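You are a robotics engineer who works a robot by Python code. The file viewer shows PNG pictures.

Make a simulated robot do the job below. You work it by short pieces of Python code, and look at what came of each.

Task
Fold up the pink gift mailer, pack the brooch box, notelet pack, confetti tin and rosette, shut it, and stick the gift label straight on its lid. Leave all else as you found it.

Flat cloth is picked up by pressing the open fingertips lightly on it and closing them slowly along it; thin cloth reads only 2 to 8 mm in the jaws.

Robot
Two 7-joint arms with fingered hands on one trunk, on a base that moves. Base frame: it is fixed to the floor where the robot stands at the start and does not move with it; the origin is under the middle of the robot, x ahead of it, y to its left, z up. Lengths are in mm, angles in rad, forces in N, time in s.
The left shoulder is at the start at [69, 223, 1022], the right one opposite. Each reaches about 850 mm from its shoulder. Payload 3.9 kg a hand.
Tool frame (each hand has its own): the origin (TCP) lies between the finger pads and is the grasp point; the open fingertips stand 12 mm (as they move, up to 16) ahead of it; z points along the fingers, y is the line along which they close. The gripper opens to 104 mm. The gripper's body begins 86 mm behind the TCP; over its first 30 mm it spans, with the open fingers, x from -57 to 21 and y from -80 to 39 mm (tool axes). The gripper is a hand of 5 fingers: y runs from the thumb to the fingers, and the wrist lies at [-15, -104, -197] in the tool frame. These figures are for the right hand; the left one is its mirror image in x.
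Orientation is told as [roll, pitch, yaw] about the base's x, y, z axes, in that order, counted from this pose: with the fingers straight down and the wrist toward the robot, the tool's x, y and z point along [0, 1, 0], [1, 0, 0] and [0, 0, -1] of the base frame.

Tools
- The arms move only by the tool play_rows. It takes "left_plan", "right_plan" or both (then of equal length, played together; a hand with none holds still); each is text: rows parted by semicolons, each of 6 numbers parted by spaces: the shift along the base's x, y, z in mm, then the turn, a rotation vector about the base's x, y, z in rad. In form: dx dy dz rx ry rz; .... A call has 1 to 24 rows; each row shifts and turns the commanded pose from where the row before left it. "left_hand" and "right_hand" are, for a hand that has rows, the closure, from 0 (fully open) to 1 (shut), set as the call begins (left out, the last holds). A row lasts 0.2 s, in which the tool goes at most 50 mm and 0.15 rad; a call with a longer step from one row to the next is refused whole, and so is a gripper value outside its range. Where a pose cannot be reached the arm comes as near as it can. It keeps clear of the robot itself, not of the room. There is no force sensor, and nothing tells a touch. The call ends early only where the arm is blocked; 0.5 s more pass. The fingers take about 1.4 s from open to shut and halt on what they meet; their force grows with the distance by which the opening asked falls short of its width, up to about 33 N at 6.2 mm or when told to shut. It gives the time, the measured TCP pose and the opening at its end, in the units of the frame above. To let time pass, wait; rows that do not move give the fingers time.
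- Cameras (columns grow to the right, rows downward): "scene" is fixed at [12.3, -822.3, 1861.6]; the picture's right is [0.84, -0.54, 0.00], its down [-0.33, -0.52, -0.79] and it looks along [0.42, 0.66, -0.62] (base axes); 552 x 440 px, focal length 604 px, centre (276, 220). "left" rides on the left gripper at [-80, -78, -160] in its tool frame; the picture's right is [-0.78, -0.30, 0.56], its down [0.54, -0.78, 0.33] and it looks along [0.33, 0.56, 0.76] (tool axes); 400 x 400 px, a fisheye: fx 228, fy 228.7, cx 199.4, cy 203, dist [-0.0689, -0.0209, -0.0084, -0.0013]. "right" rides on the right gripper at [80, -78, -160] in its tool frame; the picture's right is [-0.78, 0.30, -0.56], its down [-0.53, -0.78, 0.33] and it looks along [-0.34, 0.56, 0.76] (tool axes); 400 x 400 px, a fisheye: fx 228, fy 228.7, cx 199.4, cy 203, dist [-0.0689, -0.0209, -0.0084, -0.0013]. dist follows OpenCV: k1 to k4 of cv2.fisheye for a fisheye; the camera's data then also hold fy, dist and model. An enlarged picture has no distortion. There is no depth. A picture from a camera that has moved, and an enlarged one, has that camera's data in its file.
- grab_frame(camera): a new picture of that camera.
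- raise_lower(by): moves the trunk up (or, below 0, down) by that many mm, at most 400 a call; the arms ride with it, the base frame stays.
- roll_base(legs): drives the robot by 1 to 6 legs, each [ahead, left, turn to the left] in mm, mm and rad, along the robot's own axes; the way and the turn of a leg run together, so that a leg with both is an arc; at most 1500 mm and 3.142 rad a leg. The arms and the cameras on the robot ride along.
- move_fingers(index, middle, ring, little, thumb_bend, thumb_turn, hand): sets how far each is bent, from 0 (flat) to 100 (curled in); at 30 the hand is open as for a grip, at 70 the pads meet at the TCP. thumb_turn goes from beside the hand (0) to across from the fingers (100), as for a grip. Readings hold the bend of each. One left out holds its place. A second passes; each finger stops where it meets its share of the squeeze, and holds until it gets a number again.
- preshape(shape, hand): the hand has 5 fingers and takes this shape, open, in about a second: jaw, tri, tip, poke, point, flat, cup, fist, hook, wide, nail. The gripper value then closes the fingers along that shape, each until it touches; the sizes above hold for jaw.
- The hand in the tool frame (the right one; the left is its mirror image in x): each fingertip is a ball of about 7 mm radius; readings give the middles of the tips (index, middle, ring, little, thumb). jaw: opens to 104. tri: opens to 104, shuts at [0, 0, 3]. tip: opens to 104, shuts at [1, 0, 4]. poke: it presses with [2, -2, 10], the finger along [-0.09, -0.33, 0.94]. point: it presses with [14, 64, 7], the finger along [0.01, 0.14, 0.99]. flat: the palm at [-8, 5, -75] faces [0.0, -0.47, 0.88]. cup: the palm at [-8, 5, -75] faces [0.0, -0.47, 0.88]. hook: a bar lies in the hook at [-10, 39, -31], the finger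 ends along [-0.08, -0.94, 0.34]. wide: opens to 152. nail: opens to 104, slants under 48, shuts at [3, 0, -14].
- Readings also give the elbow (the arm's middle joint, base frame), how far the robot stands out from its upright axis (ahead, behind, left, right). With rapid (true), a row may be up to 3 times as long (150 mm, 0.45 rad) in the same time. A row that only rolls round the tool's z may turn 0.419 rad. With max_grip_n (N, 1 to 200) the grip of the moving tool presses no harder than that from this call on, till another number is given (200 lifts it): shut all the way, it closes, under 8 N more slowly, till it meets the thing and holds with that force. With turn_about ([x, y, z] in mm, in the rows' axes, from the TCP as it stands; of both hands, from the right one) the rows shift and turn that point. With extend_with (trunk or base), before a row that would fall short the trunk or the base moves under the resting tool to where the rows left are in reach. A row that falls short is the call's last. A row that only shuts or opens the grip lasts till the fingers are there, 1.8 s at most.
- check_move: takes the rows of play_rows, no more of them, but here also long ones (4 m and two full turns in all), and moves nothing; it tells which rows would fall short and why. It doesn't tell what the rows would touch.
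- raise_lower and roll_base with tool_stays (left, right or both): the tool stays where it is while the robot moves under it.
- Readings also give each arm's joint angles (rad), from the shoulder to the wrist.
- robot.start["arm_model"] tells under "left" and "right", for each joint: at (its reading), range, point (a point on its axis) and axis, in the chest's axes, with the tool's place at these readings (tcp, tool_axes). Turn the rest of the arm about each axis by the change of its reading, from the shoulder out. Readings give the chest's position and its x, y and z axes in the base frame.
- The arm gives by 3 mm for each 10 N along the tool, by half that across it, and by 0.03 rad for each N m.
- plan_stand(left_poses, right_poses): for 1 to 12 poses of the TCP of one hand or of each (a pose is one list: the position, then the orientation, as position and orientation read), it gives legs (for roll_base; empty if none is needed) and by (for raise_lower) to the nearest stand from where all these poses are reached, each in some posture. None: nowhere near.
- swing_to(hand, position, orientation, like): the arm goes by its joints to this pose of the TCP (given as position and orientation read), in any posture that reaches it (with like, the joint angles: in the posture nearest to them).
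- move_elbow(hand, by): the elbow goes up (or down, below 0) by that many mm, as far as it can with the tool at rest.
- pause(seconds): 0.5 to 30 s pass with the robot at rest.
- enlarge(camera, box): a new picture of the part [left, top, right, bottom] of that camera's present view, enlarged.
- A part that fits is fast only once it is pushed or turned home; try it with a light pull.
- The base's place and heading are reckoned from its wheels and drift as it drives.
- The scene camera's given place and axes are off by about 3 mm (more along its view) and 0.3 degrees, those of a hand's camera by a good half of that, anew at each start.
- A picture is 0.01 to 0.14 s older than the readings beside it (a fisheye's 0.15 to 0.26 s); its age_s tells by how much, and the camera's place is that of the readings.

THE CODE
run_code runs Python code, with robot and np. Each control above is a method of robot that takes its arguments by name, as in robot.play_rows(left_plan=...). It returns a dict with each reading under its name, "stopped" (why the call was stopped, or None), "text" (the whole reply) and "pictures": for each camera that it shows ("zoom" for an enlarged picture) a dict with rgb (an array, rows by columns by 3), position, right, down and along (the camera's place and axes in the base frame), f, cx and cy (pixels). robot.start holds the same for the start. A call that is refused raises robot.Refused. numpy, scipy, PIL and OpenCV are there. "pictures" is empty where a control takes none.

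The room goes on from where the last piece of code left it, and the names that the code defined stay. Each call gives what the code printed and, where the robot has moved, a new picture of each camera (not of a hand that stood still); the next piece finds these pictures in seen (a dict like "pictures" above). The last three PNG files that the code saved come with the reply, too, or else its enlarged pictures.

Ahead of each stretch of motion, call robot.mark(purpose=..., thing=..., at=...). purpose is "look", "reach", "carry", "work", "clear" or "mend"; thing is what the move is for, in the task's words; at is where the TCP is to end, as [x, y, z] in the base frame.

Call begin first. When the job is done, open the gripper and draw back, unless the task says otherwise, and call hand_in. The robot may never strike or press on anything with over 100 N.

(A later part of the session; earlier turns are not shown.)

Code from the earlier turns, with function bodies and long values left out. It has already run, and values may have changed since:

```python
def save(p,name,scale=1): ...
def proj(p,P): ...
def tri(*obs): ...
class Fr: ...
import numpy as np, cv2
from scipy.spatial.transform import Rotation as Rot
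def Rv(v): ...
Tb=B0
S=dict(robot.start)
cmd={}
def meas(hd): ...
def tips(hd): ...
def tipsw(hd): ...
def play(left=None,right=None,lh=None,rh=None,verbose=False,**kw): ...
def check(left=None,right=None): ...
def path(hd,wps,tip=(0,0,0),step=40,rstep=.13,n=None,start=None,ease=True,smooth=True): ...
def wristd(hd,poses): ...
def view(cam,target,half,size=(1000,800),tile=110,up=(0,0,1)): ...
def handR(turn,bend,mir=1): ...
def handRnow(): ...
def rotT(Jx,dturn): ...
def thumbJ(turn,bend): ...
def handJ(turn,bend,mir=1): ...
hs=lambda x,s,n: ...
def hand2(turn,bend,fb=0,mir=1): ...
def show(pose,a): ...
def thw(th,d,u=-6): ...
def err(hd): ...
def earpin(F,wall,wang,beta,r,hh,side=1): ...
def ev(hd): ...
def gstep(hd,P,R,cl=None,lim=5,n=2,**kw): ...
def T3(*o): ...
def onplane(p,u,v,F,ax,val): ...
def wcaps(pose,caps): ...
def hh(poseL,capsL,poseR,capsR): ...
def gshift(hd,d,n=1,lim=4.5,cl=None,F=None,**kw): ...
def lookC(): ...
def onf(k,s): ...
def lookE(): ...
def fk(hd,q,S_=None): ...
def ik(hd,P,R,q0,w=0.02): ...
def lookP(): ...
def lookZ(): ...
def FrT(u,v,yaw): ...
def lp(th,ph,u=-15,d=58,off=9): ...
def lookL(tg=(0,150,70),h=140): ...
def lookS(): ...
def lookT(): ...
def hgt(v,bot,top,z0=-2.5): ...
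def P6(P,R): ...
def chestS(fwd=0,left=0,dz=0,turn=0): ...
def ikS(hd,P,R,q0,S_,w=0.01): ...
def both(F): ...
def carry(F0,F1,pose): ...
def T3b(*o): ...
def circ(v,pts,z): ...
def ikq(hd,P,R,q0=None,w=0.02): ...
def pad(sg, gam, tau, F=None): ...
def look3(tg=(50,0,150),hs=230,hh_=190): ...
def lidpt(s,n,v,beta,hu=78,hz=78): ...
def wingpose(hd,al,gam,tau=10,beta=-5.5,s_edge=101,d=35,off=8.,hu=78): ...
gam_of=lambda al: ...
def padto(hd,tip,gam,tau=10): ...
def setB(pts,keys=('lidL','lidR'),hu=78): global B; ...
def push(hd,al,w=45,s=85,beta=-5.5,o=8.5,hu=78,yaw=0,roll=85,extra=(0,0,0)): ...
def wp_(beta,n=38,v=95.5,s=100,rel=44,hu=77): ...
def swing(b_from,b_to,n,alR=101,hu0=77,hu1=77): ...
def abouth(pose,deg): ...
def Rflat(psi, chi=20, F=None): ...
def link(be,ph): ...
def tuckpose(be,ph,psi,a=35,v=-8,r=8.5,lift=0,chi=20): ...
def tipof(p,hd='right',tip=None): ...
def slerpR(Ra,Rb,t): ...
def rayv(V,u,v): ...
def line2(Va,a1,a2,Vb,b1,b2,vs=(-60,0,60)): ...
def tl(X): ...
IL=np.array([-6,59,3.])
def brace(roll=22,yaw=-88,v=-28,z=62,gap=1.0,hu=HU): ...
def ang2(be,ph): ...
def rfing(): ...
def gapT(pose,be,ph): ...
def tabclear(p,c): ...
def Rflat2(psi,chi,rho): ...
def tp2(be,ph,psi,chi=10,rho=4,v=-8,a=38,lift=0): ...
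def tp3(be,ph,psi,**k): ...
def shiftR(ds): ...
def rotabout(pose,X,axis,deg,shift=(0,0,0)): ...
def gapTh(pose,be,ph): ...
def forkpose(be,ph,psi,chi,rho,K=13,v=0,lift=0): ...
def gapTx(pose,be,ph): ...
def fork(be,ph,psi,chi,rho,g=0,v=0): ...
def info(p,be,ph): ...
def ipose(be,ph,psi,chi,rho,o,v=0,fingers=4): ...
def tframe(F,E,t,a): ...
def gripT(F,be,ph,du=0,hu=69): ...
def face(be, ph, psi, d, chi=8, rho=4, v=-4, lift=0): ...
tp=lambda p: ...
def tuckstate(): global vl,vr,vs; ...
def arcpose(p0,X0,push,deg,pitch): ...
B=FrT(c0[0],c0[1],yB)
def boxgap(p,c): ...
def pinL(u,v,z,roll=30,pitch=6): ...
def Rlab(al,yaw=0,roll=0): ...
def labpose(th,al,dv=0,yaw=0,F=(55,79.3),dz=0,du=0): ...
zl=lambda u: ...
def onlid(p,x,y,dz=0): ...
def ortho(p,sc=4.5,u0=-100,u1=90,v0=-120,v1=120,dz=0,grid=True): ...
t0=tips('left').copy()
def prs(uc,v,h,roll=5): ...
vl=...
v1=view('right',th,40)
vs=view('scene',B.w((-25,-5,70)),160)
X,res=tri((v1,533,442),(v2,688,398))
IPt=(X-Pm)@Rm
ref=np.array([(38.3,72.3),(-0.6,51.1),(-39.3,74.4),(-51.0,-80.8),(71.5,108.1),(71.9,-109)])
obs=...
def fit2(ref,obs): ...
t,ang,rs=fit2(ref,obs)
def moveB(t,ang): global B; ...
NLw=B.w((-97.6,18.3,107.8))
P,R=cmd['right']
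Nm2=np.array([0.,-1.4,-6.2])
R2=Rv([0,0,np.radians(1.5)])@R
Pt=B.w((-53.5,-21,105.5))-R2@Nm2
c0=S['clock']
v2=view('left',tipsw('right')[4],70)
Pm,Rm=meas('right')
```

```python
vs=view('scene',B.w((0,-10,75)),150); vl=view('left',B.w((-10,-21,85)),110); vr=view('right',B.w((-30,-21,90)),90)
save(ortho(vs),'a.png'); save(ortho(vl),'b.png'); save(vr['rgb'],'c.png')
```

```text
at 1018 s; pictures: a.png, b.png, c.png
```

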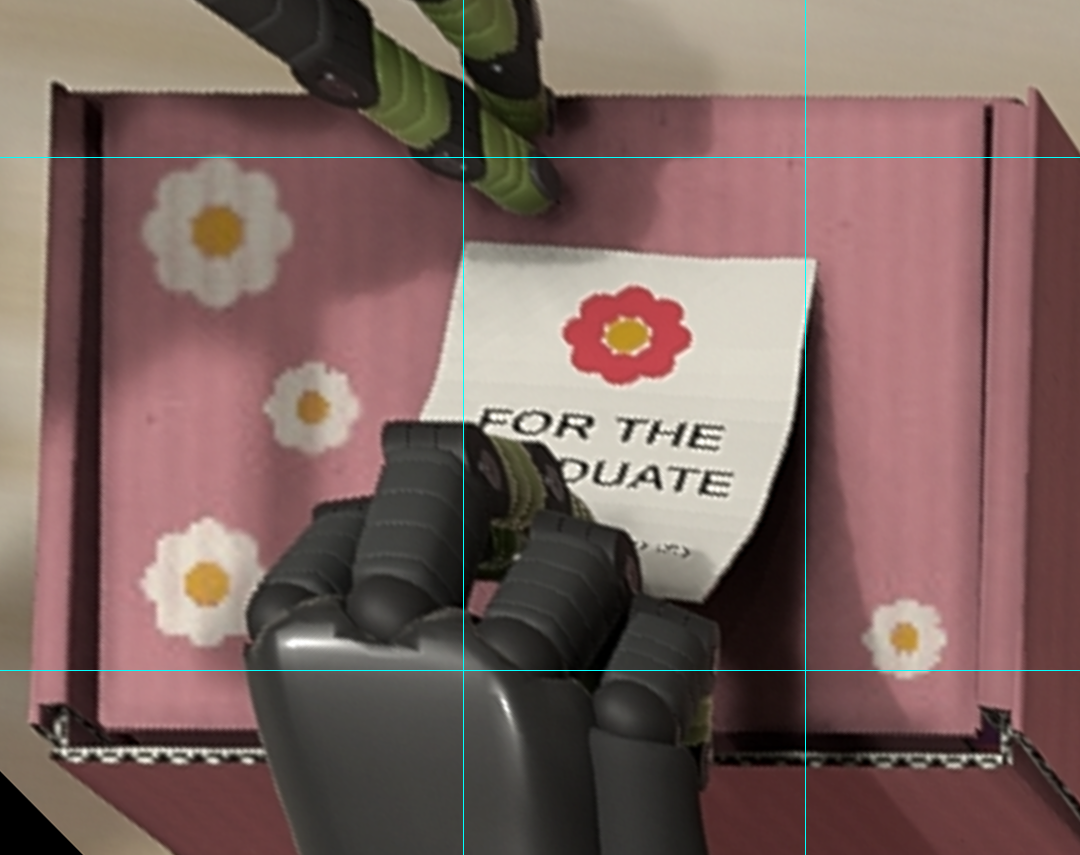

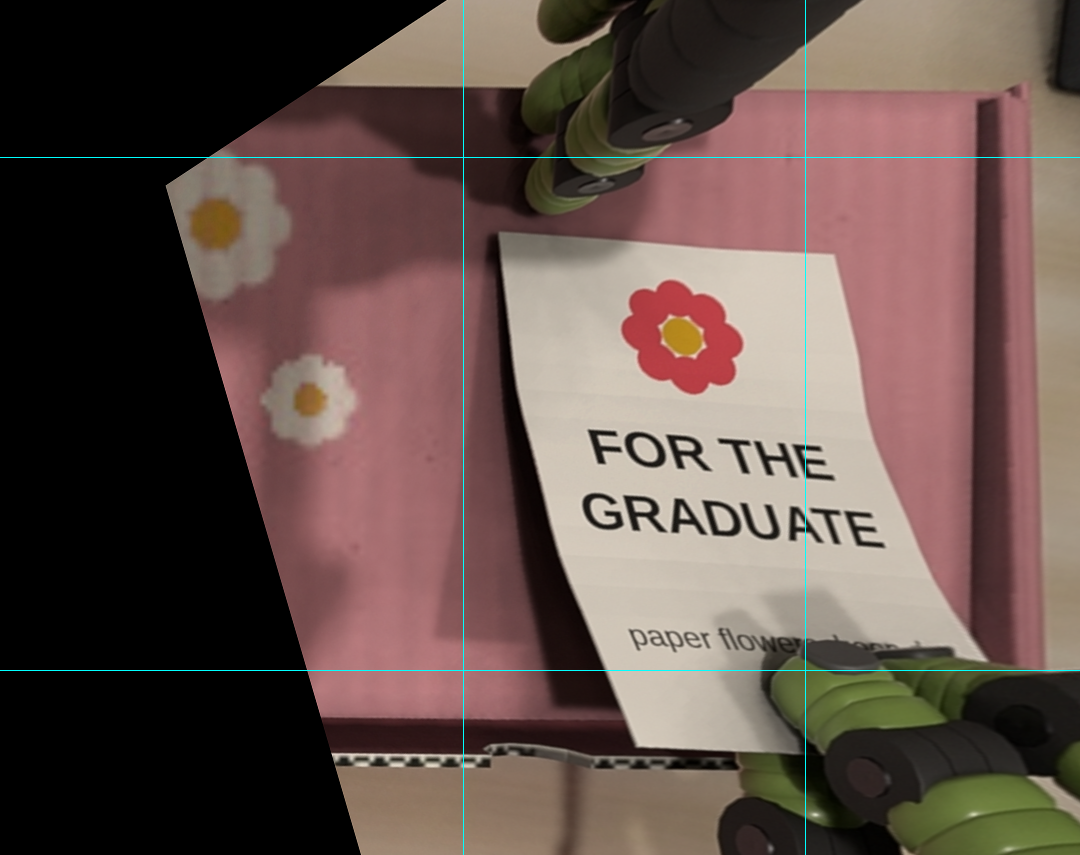

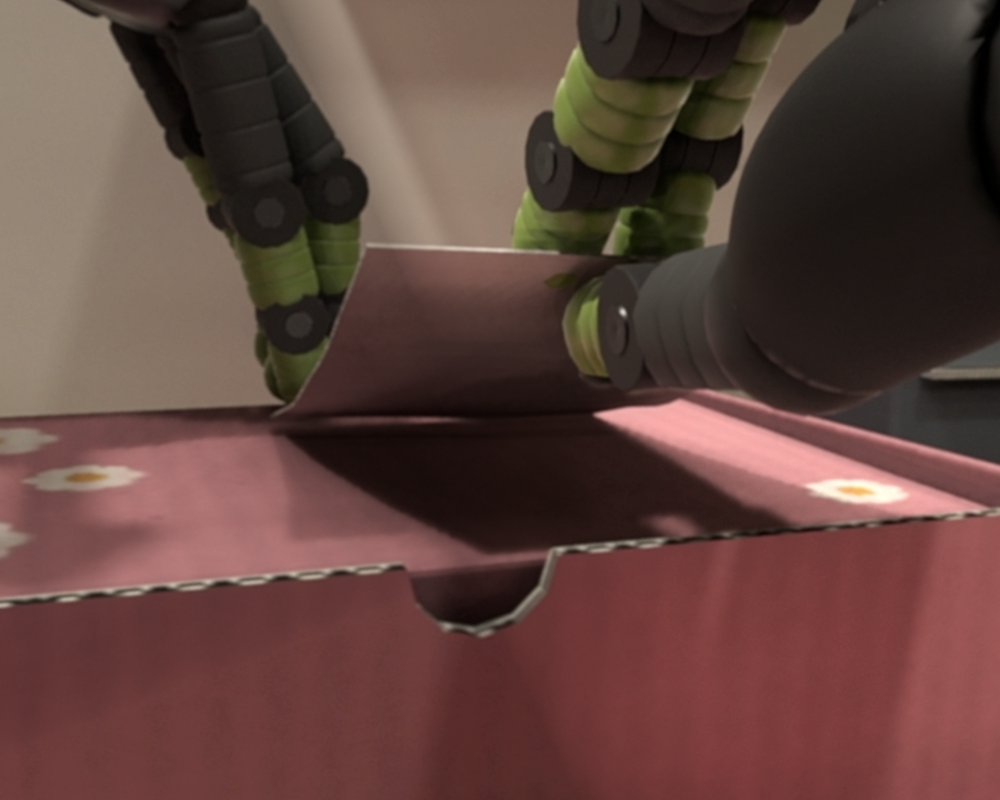

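```python
def op(p,x,y,sc=4.5,u1=90,v1=120):
    u=u1-y/sc; q=proj(p,B.w((u,v1-x/sc,zl(u)))); return (p,float(q[0]),float(q[1]))
FL=T3(op(vs,466,242),op(vl,499,232)); FR=T3(op(vs,817,260),op(vl,835,254)); NL=T3(op(vl,636,746),(vr,367,244))
print('FL',FL,'FR',FR,'NL',NL)
print('flower',T3(op(vs,217,232),op(vl,216,223)),T3(op(vs,312,407),op(vl,310,399),(vr,87,477)))
for z in (106,108,110,112,114,116):
    X=onplane(*op(vs,706,601),B,2,z); print(z,X,np.linalg.norm(X-NL[0]).round(1),proj(vr,B.w(X)).round(0))
for v in (-15,-20):
    print(v,onplane(vr,560,252,B,1,v),onplane(*op(vl,803,752),B,1,v))
print(T3((vr,560,252),op(vl,803,752)))
```

```text
FL (array([34.1, 13.1, 83.6]), array([1.7, 1.7])) FR (array([ 31.6, -62.7,  80.5]), array([0.9, 0.9])) NL (array([-69.2,  13. , 118.8]), array([0.1, 0.1]))
flower (array([39.8, 72.2, 78.2]), array([0.8, 0.8])) (array([ 1.2, 50.5, 75.5]), array([1.4, 0.7, 1.4]))
106 [-66.4 -56.7 106. ] 70.9 [785. 321.]
108 [-68.  -58.1 108. ] 71.9 [799. 309.]
110 [-69.5 -59.4 110. ] 72.9 [812. 297.]
112 [-71.  -60.7 112. ] 74.0 [824. 285.]
114 [-72.6 -62.1 114. ] 75.3 [838. 272.]
116 [-74.1 -63.4 116. ] 76.6 [852. 260.]
-15 [-72.  -15.  117.6] [-70.2 -15.  118.7]
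-20 [-60.  -20.  117.3] [-71.  -20.  113.7]
(array([-70.3, -15.8, 117.7]), array([0.1, 0.1]))
at 1018 s; pictures: none, as the robot has not moved
```

```python
P,R=cmd['right']; Nw=B.w((-70.9,-24.5,116.7)); Nt=(Nw-P)@R
R2=B.R@Rv([0,0,np.radians(1.6)])@Rv([np.radians(-3.2),0,0])@B.R.T@R
Rs=[(P,R)]*2+path('right',[(B.w((-59,-22.5,114)),slerpR(R,R2,.8)),(B.w((-53.5,-21,104.5)),R2)],tip=Nt,step=5,rstep=.03)
Ls=[prs(53,-1,0),prs(53,-2,9),prs(50,-5,15),prs(45,-11,16),prs(40,-17,15),prs(36,-21,14)]
print(len(Rs),B.l(cmd['left'][0]+cmd['left'][1]@IL))
c=check(left=Ls+[Ls[-1]]*(len(Rs)-len(Ls)),right=Rs); print(c['text'][:60])
if 'every row' in c['text']:
    robot.mark(purpose='mend',thing='gift label',at=[float(x) for x in Rs[-1][0]])
    r=play(left=Ls,right=Rs)
    print(ev('right'),ev('left')); print(B.l(tipsw('left')).round(1)); print(B.l(tipsw('right')).round(1))
    vs=view('scene',B.w((0,-10,75)),150); vl=view('left',B.w((-5,-21,85)),110); vr=view('right',B.w((-10,-21,88)),90)
    save(ortho(vs),'a.png'); save(ortho(vl),'b.png'); save(vr['rgb'],'c.png')
```

```text
8 [46.2  2.1 78.1]
every row is in reach
left fingertips at the last pose, as now bent (base frame): [[495.0, 145.0, 880.0], [511.0, 151.0, 881.0], [526.0, 158.0, 885.0], [539.0, 162.0, 906.0], [454.0, 256.0, 895.0]]
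right fingertips at the last pose, as now bent (base frame): [[427.0, 122.0, 889.0], [435.0, 105.0, 889.0], [385.0, 64.0, 902.0], [384.0, 52.0, 902.0], [425.0, 112.0, 878.0]]
every row is in reach
left fingertips at the last pose, as n
[ 0.5 -2.1 -0.6] [-0.6 -0.4  0.5]
[[ 27.  -21.2  97.3]
 [ 43.8 -21.5  98.9]
 [ 60.5 -22.3 103.1]
 [ 73.1 -22.6 123.5]
 [ 35.3  96.8 112.4]]
[[ -45.6  -13.1  104.2]
 [ -45.8  -30.9  104. ]
 [-108.8  -49.7  120.9]
 [-114.8  -60.8  121.4]
 [ -51.2  -21.3   95.1]]
at 1020 s; pictures: scene, right, left, a.png, b.png, c.png
```

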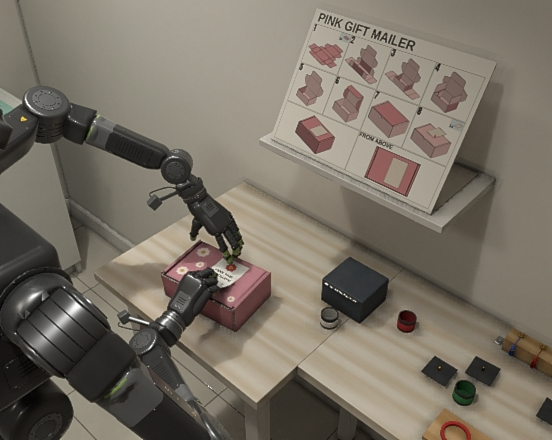

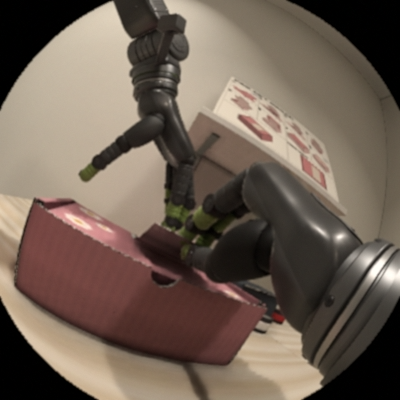

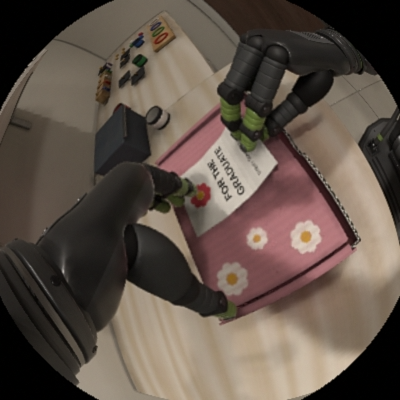

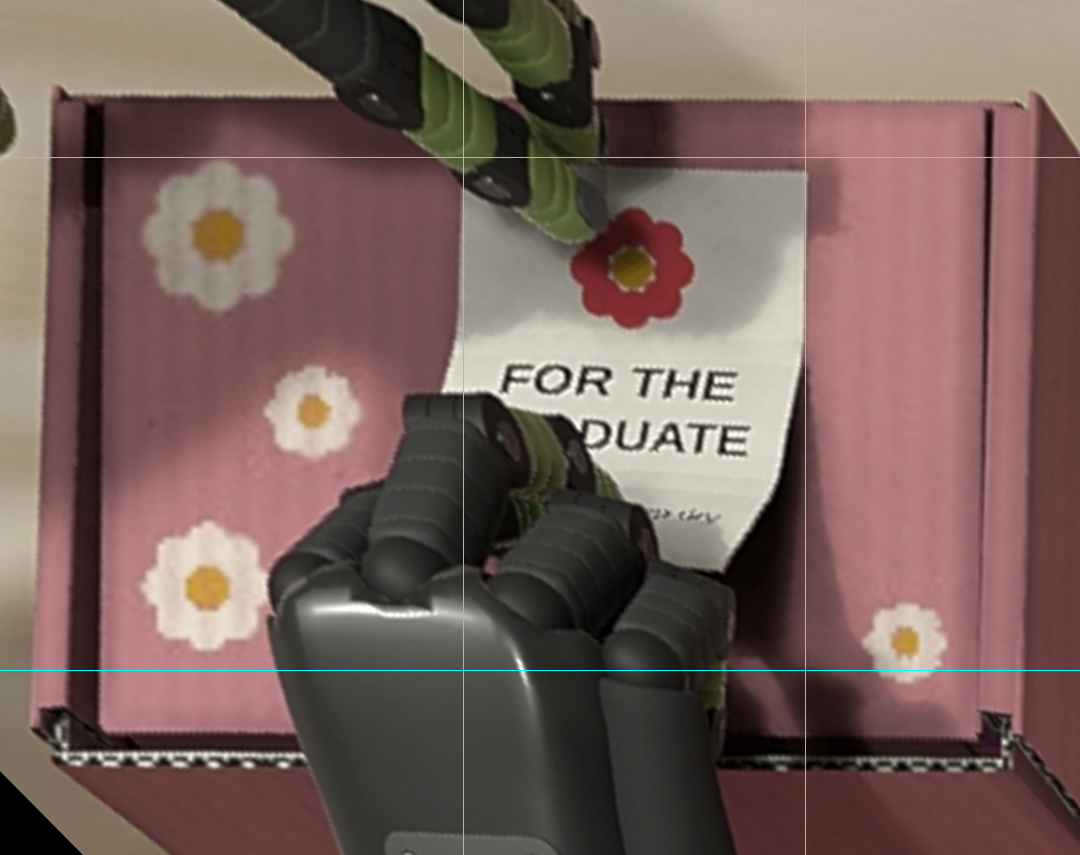

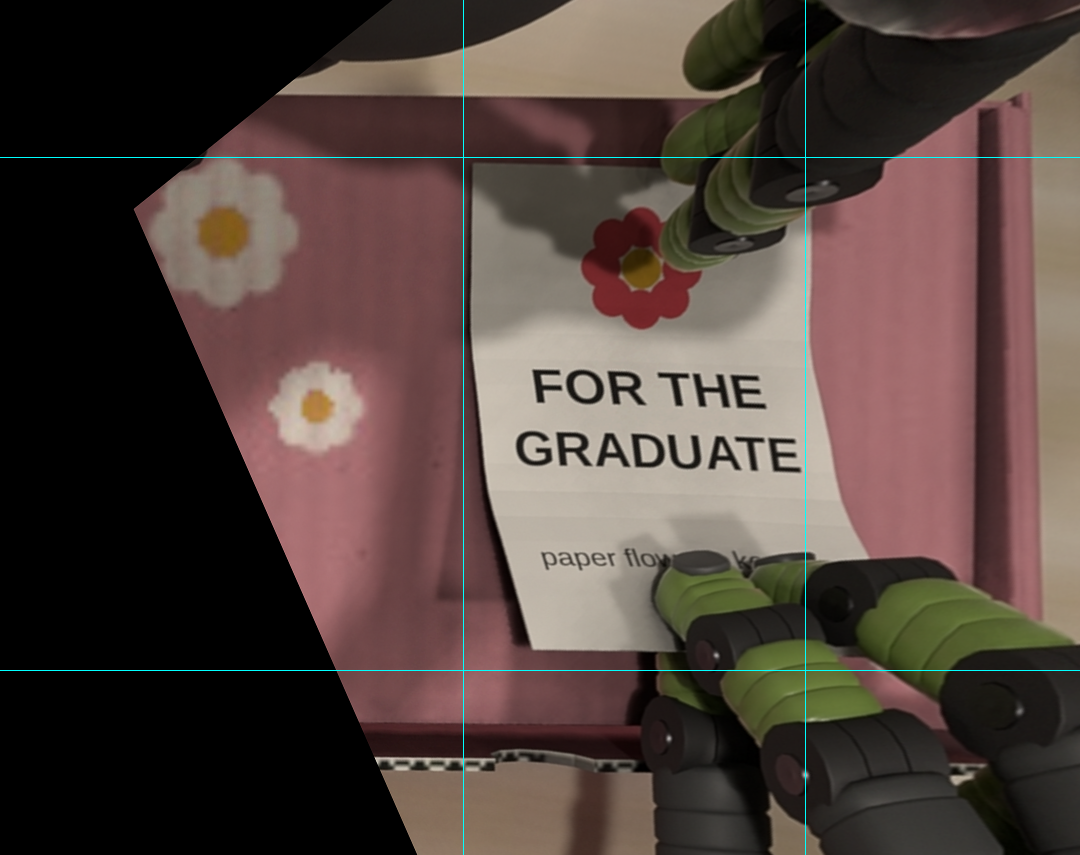

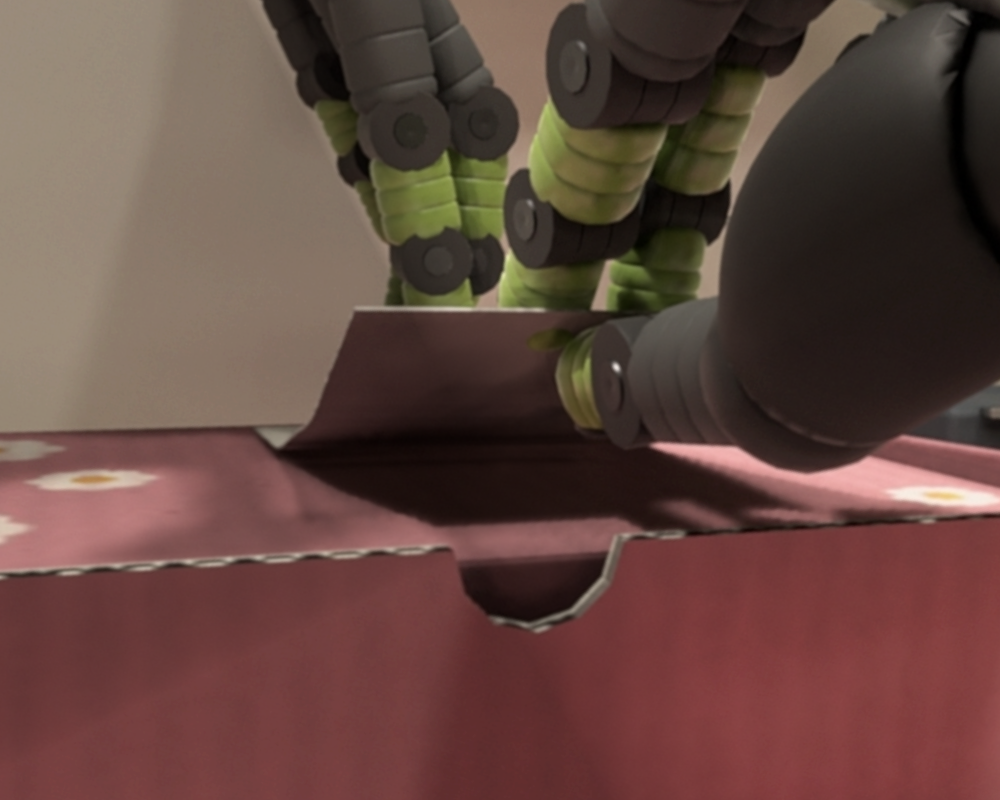

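```python
du0=-0.8
Ls=[prs(34,-21,7),prs(33.5,-21,2),prs(33.5,-21,-2),prs(33.5,-21,-5.5),prs(33.5,-21,-8)]
robot.mark(purpose='work',thing='gift label',at=[float(x) for x in Ls[-1][0]])
r=play(left=Ls)
print(ev('left'),B.l(tipsw('left')).round(1)[:2].tolist(),(tips('left')-t0).round(1)[:2].tolist())
Pm,Rm=meas('left'); print('L rot err',(Rot.from_matrix(Rm@cmd['left'][1].T).as_rotvec()@B.R*1000).round(1))
robot.mark(purpose='clear',thing='gift label',at=[float(x) for x in cmd['right'][0]])
c0=S['clock']
r=play(right=[cmd['right']],rh=0.9); print(S['clock']-c0,S['right_finger_gap'],S['right_bend'])
print(B.l(tipsw('right')).round(1))
vs=view('scene',B.w((0,-10,75)),150); vl=view('left',B.w((-15,-21,85)),90); vr=view('right',B.w((-30,-21,88)),70)
save(ortho(vs),'a.png'); save(vl['rgb'],'b.png'); save(vr['rgb'],'c.png')
```

```text
[-1.2  0.6  8.2] [[23.3, -20.5, 84.6], [39.9, -20.7, 86.6]] [[0.1, 0.7, 1.1], [-0.4, 0.1, -0.8]]
L rot err [-27.4  -1.6   3.1]
1.7000000000000455 12.9 [66.0, 66.0, 96.0, 96.0, 64.0, 100.0]
[[ -44.2  -12.4  113.8]
 [ -43.4  -29.8  112.5]
 [-106.7  -46.6  120.4]
 [-112.3  -57.9  119.7]
 [ -56.1  -20.    88.3]]
at 1024 s; pictures: scene, right, left, a.png, b.png, c.png
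```

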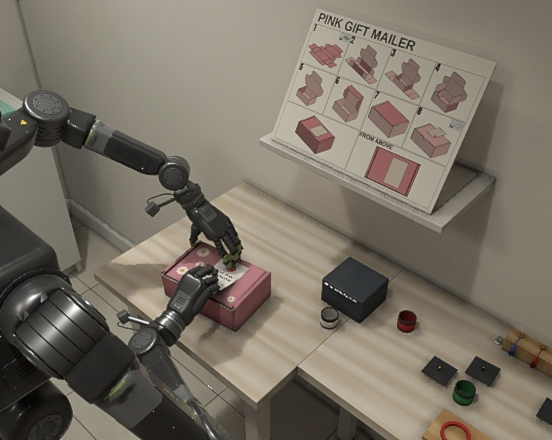

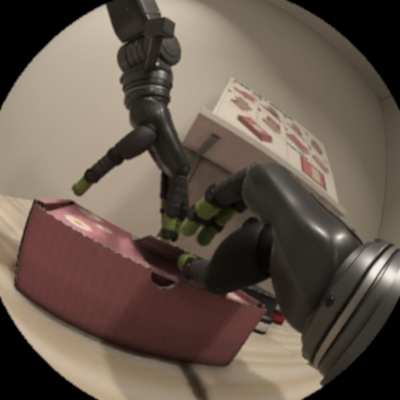

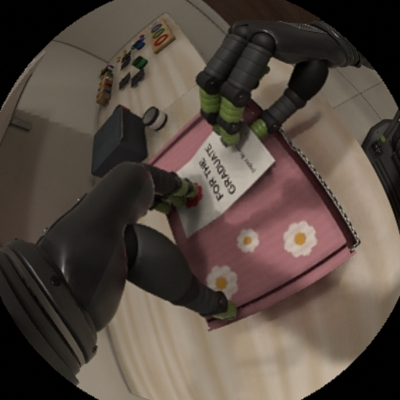

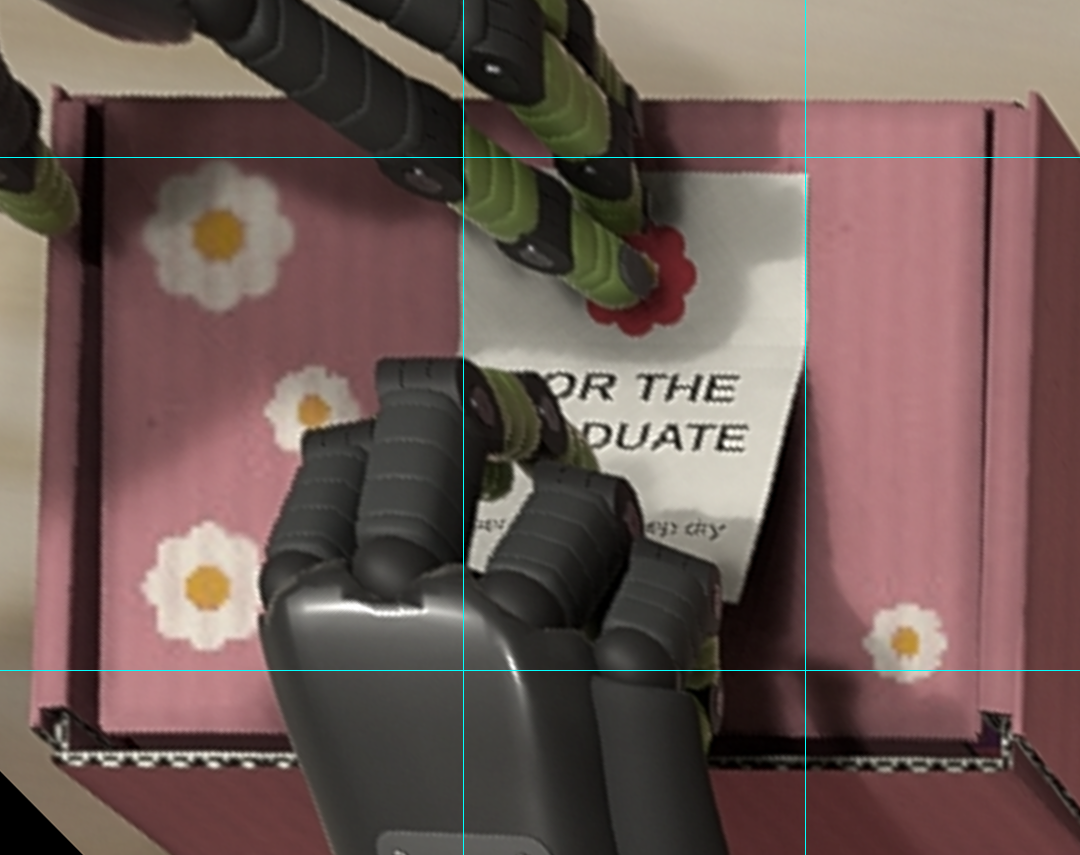

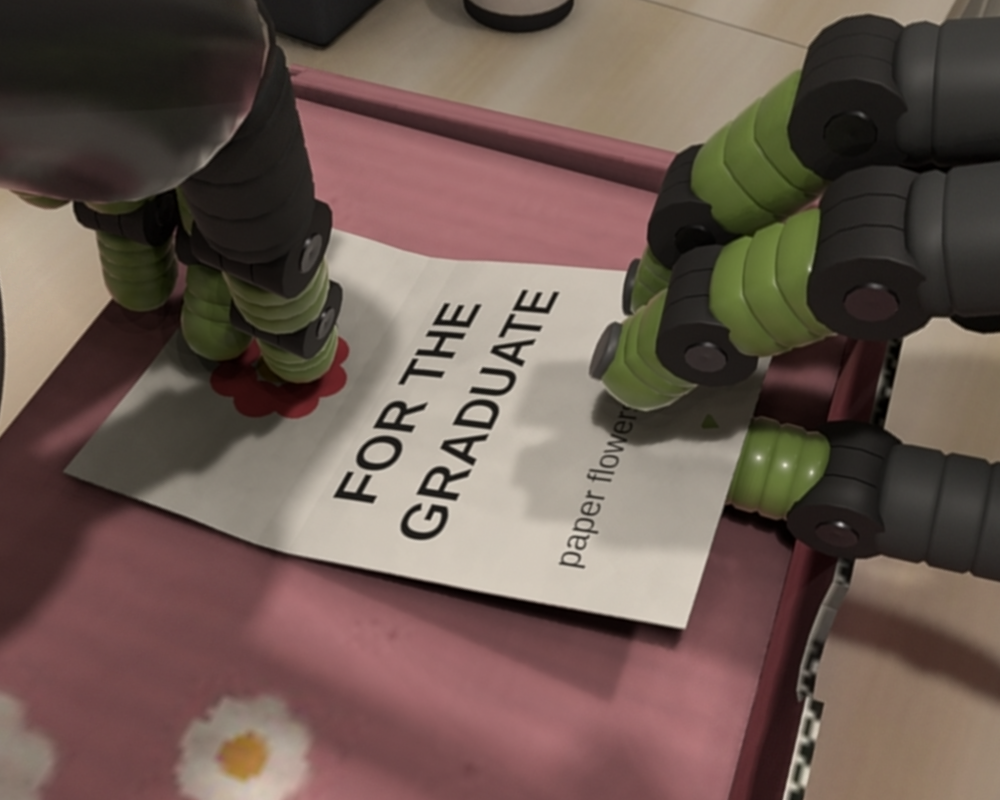

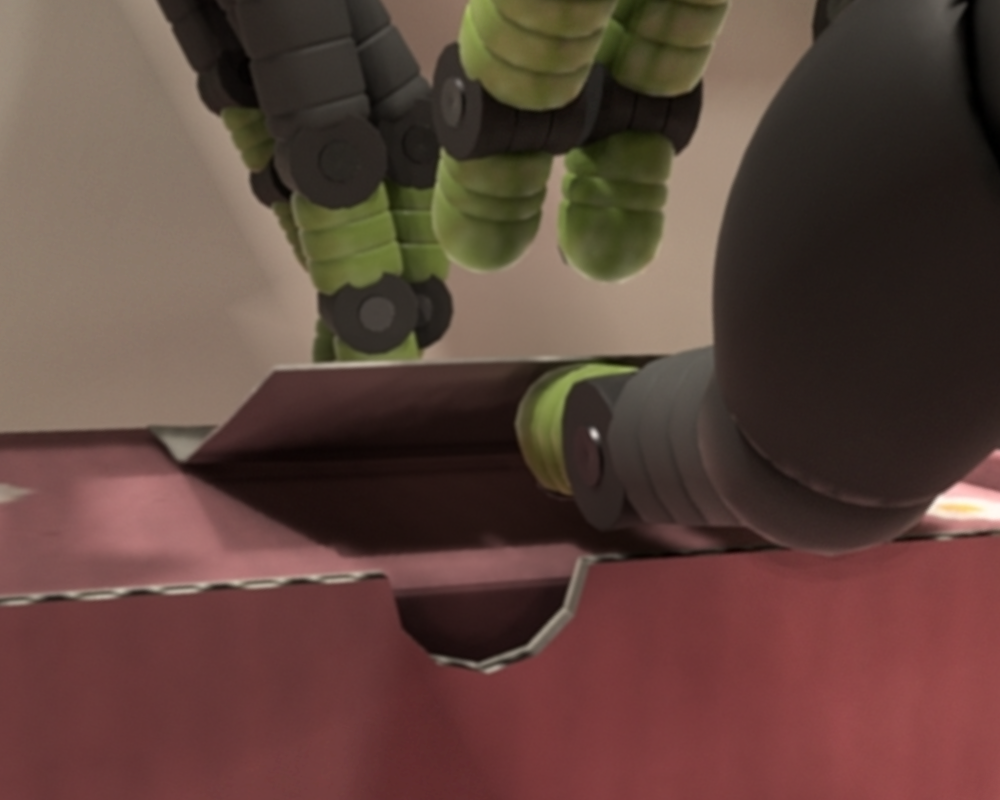

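```python
P,R=cmd['right']
Rs=[(P+B.R@np.array([a,0,b]),R) for a,b in [(-2,.5),(-5,1),(-9,1.5),(-14,2)]]
robot.mark(purpose='clear',thing='gift label',at=[float(x) for x in Rs[-1][0]])
r=play(right=Rs)
print(ev('right'),ev('left'),B.l(tipsw('right')).round(1)[4],B.l(tipsw('left')).round(1)[:2].tolist())
vs=view('scene',B.w((0,-10,75)),150); vl=view('left',B.w((-15,-21,85)),90); vr=view('right',B.w((-30,-21,85)),70)
save(ortho(vs),'a.png'); save(vl['rgb'],'b.png'); save(vr['rgb'],'c.png')
```

```text
[ 2.6 -2.1  0.5] [-0.4 -1.   7.3] [-66.1 -20.8  91.5] [[23.6, -22.1, 83.8], [40.7, -27.7, 85.5]]
at 1025 s; pictures: scene, right, a.png, b.png, c.png
```

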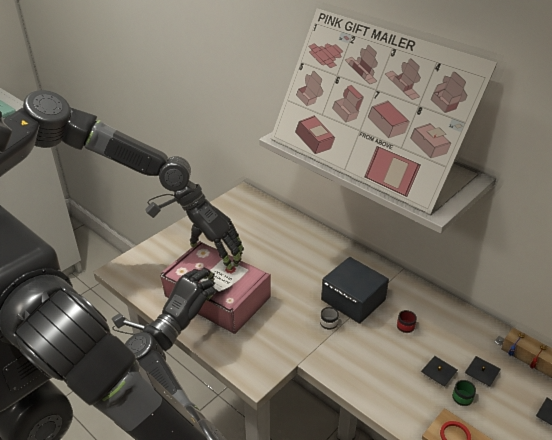

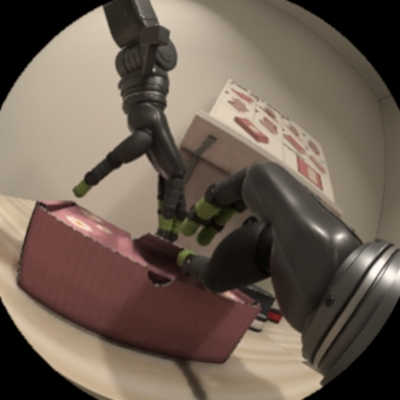

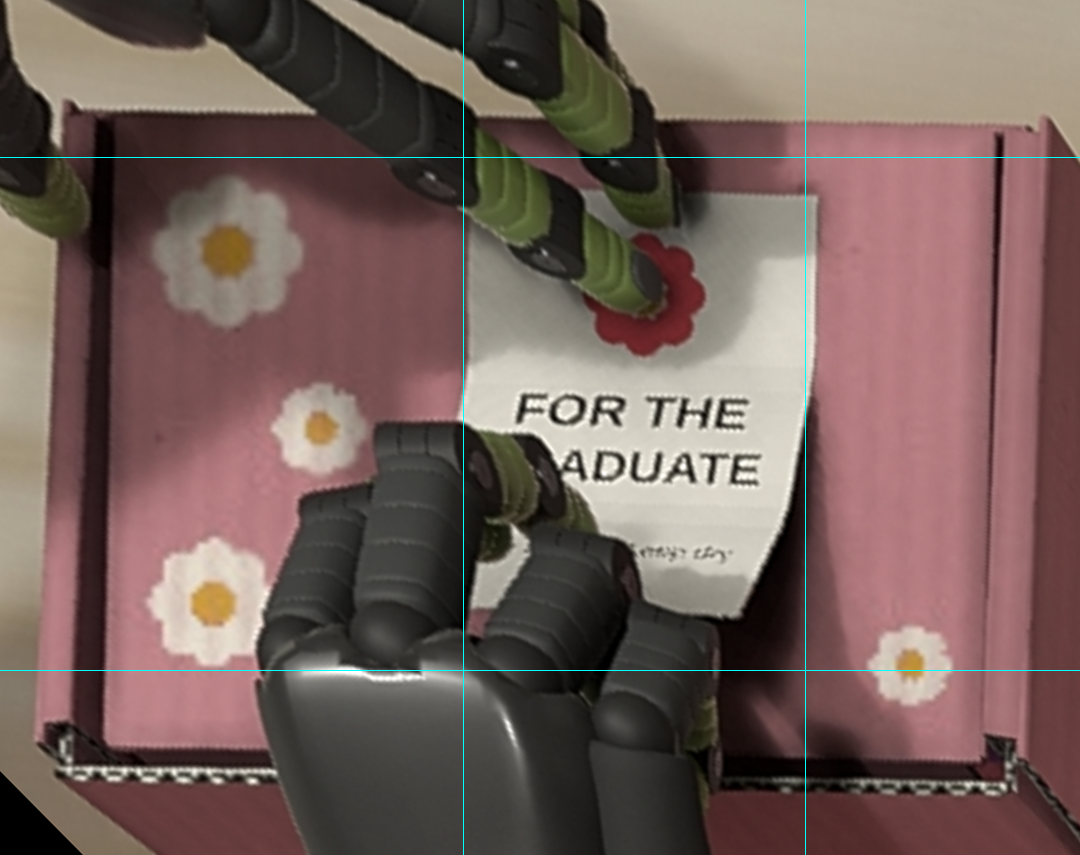

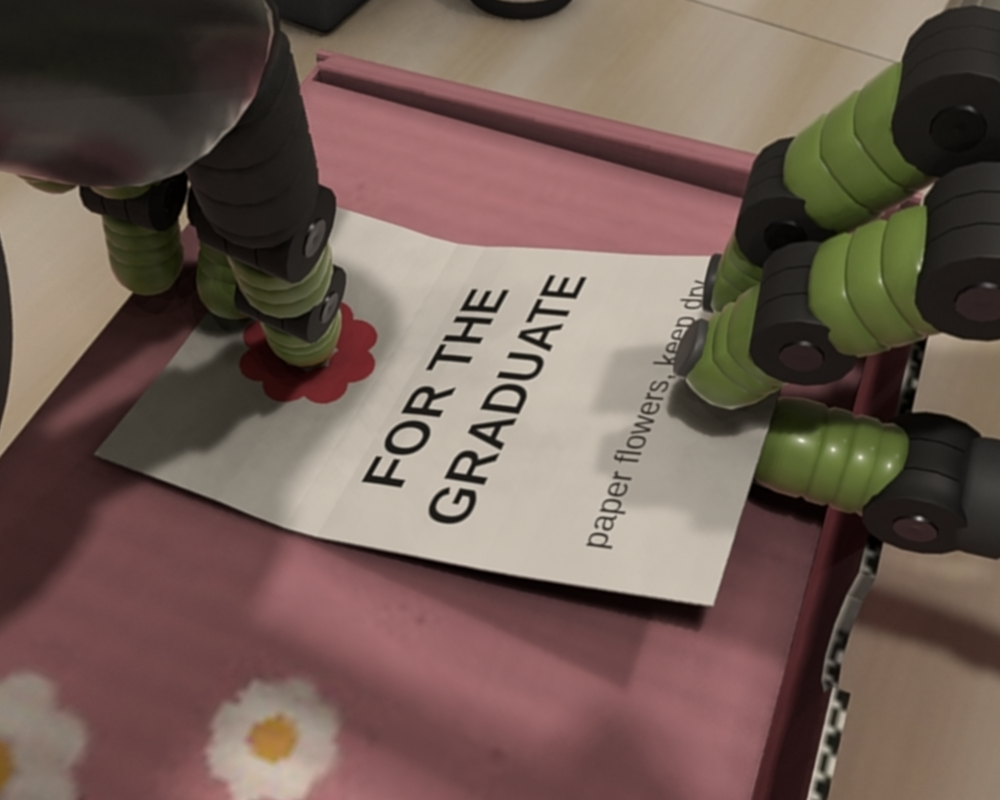

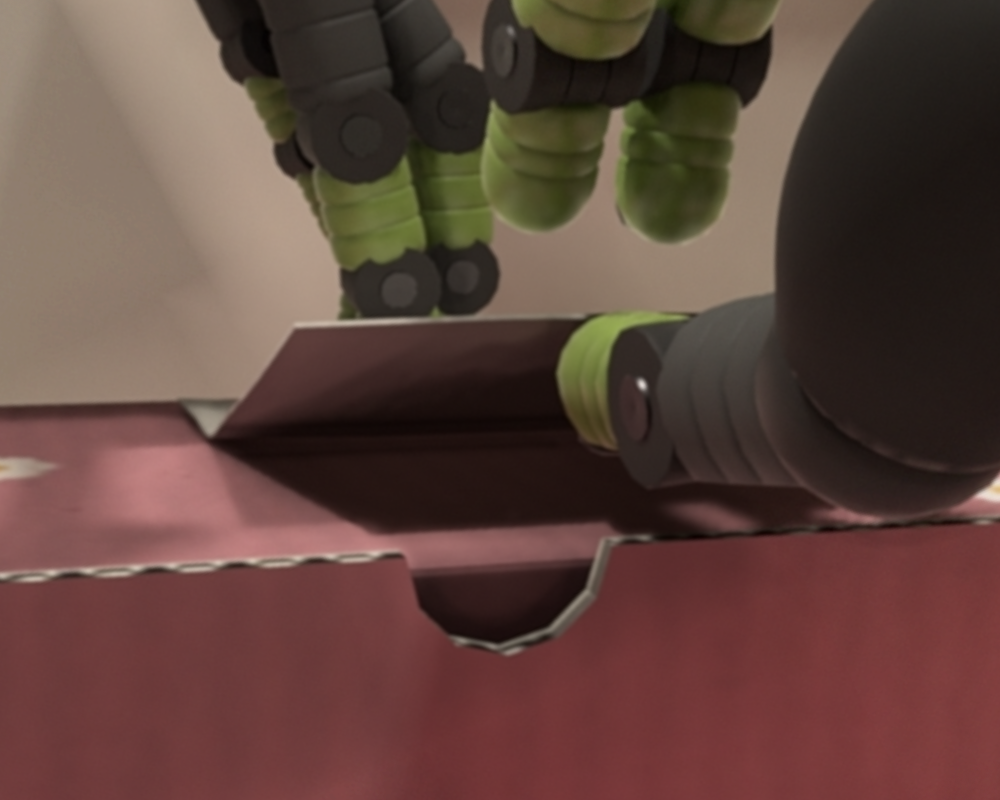

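```python
P,R=cmd['right']
Rs=[(P+B.R@np.array([a,0,b]),R) for a,b in [(-2,-.3),(-4.5,-.7),(-7.5,-1),(-11,-1),(-14,-1)]]
robot.mark(purpose='clear',thing='gift label',at=[float(x) for x in Rs[-1][0]])
r=play(right=Rs)
print(ev('right'),ev('left'),B.l(tipsw('right')).round(1)[4],B.l(tipsw('left')).round(1)[:2].tolist())
vs=view('scene',B.w((0,-10,75)),150); vl=view('left',B.w((-20,-21,85)),90); vr=view('right',B.w((-30,-21,85)),70)
save(ortho(vs),'a.png'); save(vl['rgb'],'b.png'); save(vr['rgb'],'c.png')
```

```text
[-0.2 -2.7  0.9] [-0.5 -3.5  8.5] [-82.6 -21.9  91.7] [[23.3, -24.6, 85.0], [39.7, -25.4, 86.4]]
at 1028 s; pictures: scene, right, a.png, b.png, c.png
```

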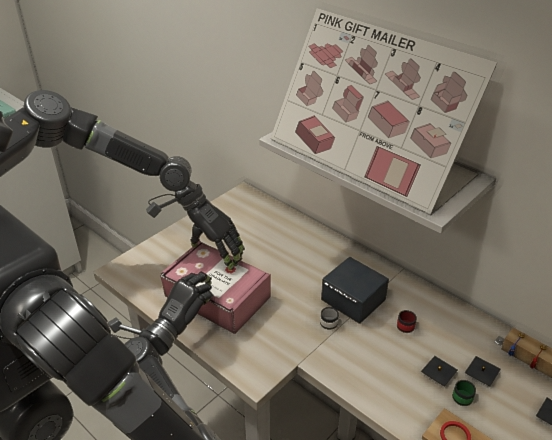

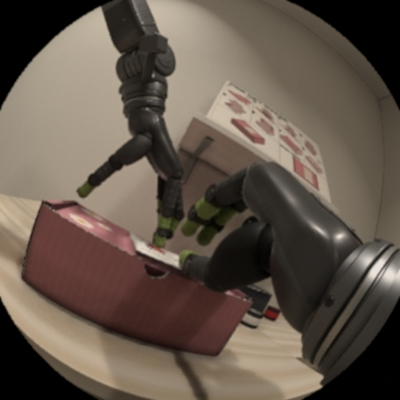

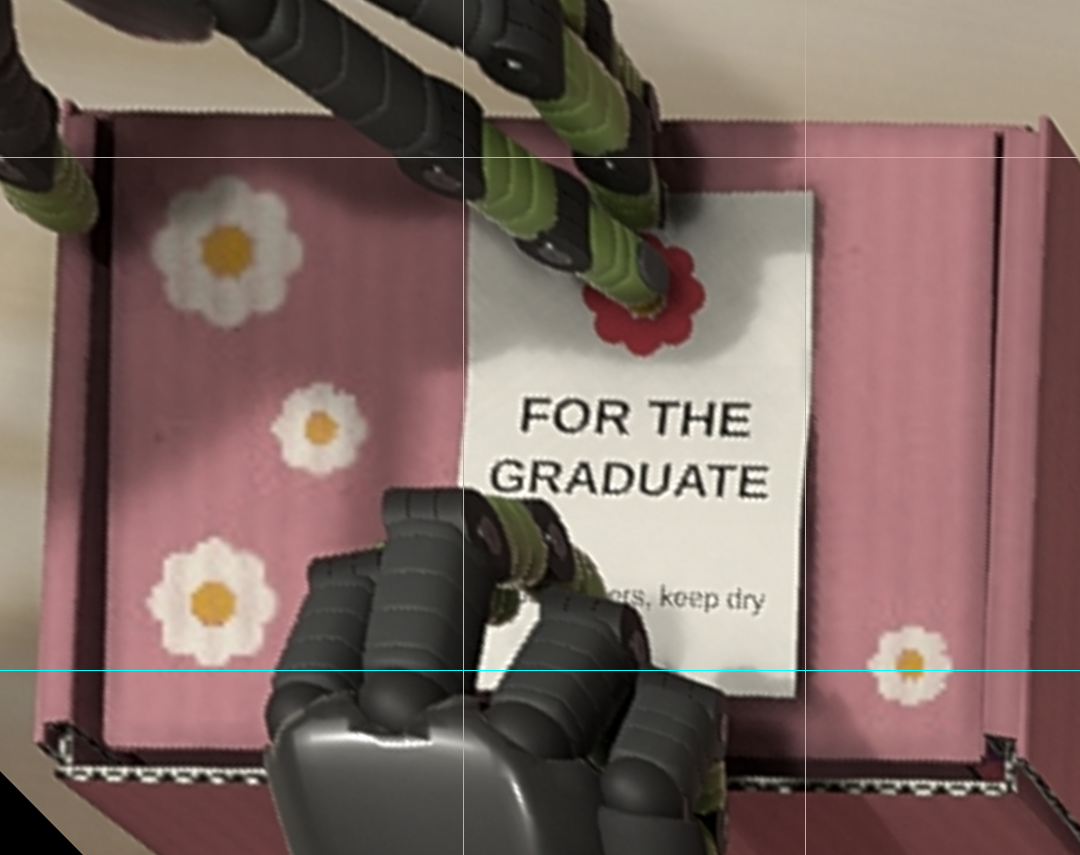

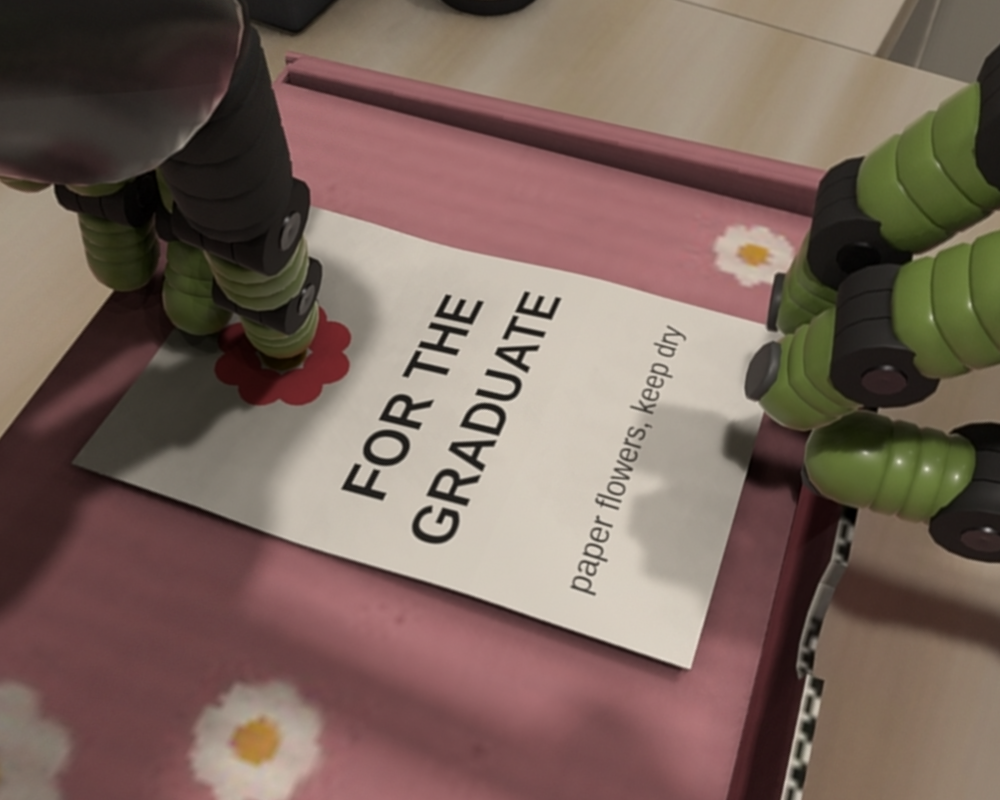

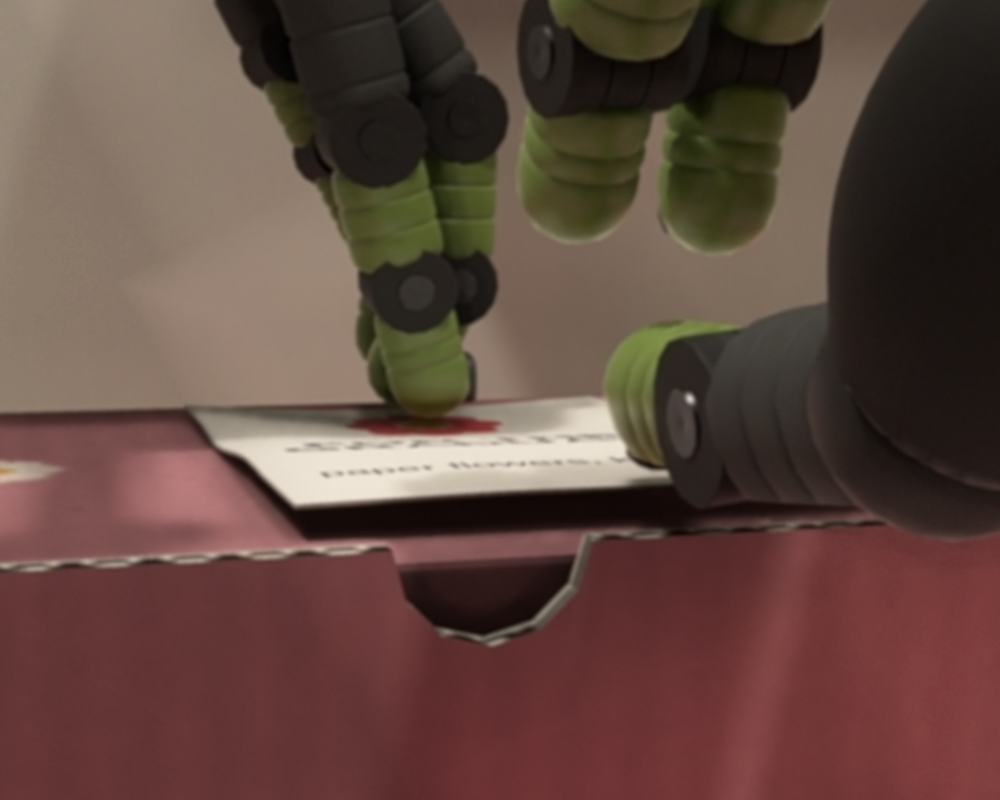

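```python
o2=lambda x,y:(90-y/4.5,120-x/4.5)
ref=np.array([o2(217,232),o2(312,407),o2(207,583),o2(905,636)]); obs=np.array([o2(227,251),o2(320,428),o2(213,602),o2(910,663)])
t,ang,rs=fit2(ref,obs); print(t,ang)
Bp=B; moveB(t,ang); du0=dv0=0
cs=[B.l(Bp.w((*o2(*q),78))).round(1) for q in [(814,191),(796,697),(470,192)]]; print(cs)
vc=-21.3; FU_=52.6
rowsu=[FU_-17,FU_-57,FU_-97]; cols=[vc+26,vc,vc-26]
def hop(a,b,d=-6.5):
    a,b=np.array(a,float),np.array(b,float)
    return [prs(*(a+(b-a)*s),h) for s,h in [(0,0),(.12,7),(.6,10),(1,5.5),(1,-1),(1,d+1.5),(1,d),(1,d)]]
cur=B.l(cmd['left'][0]+cmd['left'][1]@IL); a=(cur[0]+8.5,cur[1]); print(a)
order=[(0,0),(1,0),(1,1),(0,2),(1,2),(2,2),(2,1),(2,0)]
pts=[a]+[(rowsu[i],cols[j]) for i,j in order]
H=[hop(p,q) for p,q in zip(pts[:-1],pts[1:])]
P,R=cmd['right']; print(B.l(P))
Rs1=path('right',[(B.w((-140,-38,125)),R)],n=8)
Rrest=(B.w((-205,-85,160)),R)
Rs2=path('right',[Rrest],n=8,start=Rs1[-1])
print(wristd('right',Rs1+Rs2),wristd('left',[h[-1] for h in H]))
c=check(left=H[0]+H[1]+H[2],right=Rs1+Rs2+[Rs2[-1]]*8); print(c['text'][:40])
c2=check(left=[h[-1] for h in H]); print(c2['text'][:40])
```

```text
[-5.1 -1.8] -0.6576162499136995
[array([ 53.3, -58.5,  78. ]), array([-59.1, -55.8,  78. ]), array([52.2, 17.9, 78. ])]
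(np.float64(38.02845992875497), np.float64(-18.901369888489548))
[-73.9 -19.2 103.9]
[405, 397, 389, 382, 374, 367, 360, 356, 351, 342, 332, 323, 314, 306, 297, 293] [507, 470, 479, 524, 489, 455, 444, 435]
every row is in reach
left fingertips at the last pose, as now bent (base frame): [[454.0, 124.0, 858.0], [470.0, 131.0, 859.0], [485.0, 137.0, 863.0], [498.0, 141.0, 885.0], [415.0, 236.0, 872.0]]
right fingertips at the last pose, as now bent (base frame): [[310.0, -2.0, 953.0], [318.0, -18.0, 951.0], [268.0, -59.0, 958.0], [267.0, -71.0, 959.0], [303.0, -13.0, 930.0]]
every row is in reach
left fingertips at
every row is in reach
left fingertips at the last pose, as now bent (base frame): [[407.0, 132.0, 857.0], [423.0, 138.0, 858.0], [439.0, 144.0, 862.0], [451.0, 149.0, 883.0], [368.0, 244.0, 871.0]]
every row is in reach
left fingertips at
at 1028 s; pictures: scene
```

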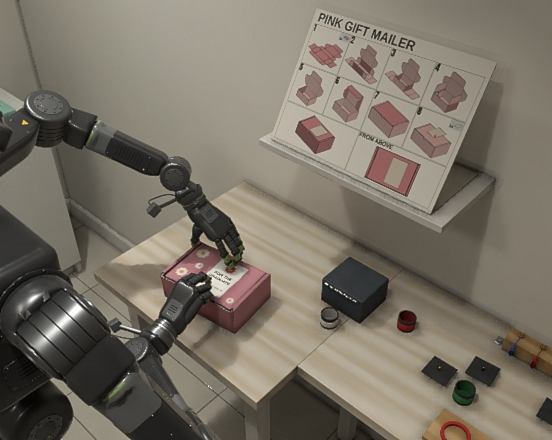

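```python
cols=[vc+27,vc+1.5,vc-24]
pts=[a]+[(rowsu[i],cols[j]) for i,j in order]
H=[hop(p,q) for p,q in zip(pts[:-1],pts[1:])]
def rp(): 
    Pm,Rm=meas('left'); print(ev('left'),(Rot.from_matrix(Rm@cmd['left'][1].T).as_rotvec()@B.R*1000).round(0),B.l(tipsw('left')).round(1)[:2].tolist())
robot.mark(purpose='work',thing='gift label',at=[float(x) for x in H[2][-1][0]])
r=play(left=H[0],right=Rs1); rp()
if not r.get('stopped'):
    r=play(left=H[1]+H[2],right=Rs2,rh=0); rp()
vs=view('scene',B.w((0,-10,75)),150); vl=view('left',B.w((-5,-21,80)),90); vr=view('right',B.w((-20,-21,80)),70)
save(ortho(vs),'a.png'); save(vl['rgb'],'b.png'); save(vr['rgb'],'c.png')
```

```text
[-2.9  1.9  6.7] [-20.  -4.  -1.] [[24.4, 7.9, 84.2], [41.5, 7.9, 85.6]]
[-0.8  1.2  6.2] [-20.  -7.   1.] [[-13.5, -18.6, 82.5], [3.1, -18.2, 85.3]]
at 1034 s; pictures: scene, right, left, a.png, b.png, c.png
```

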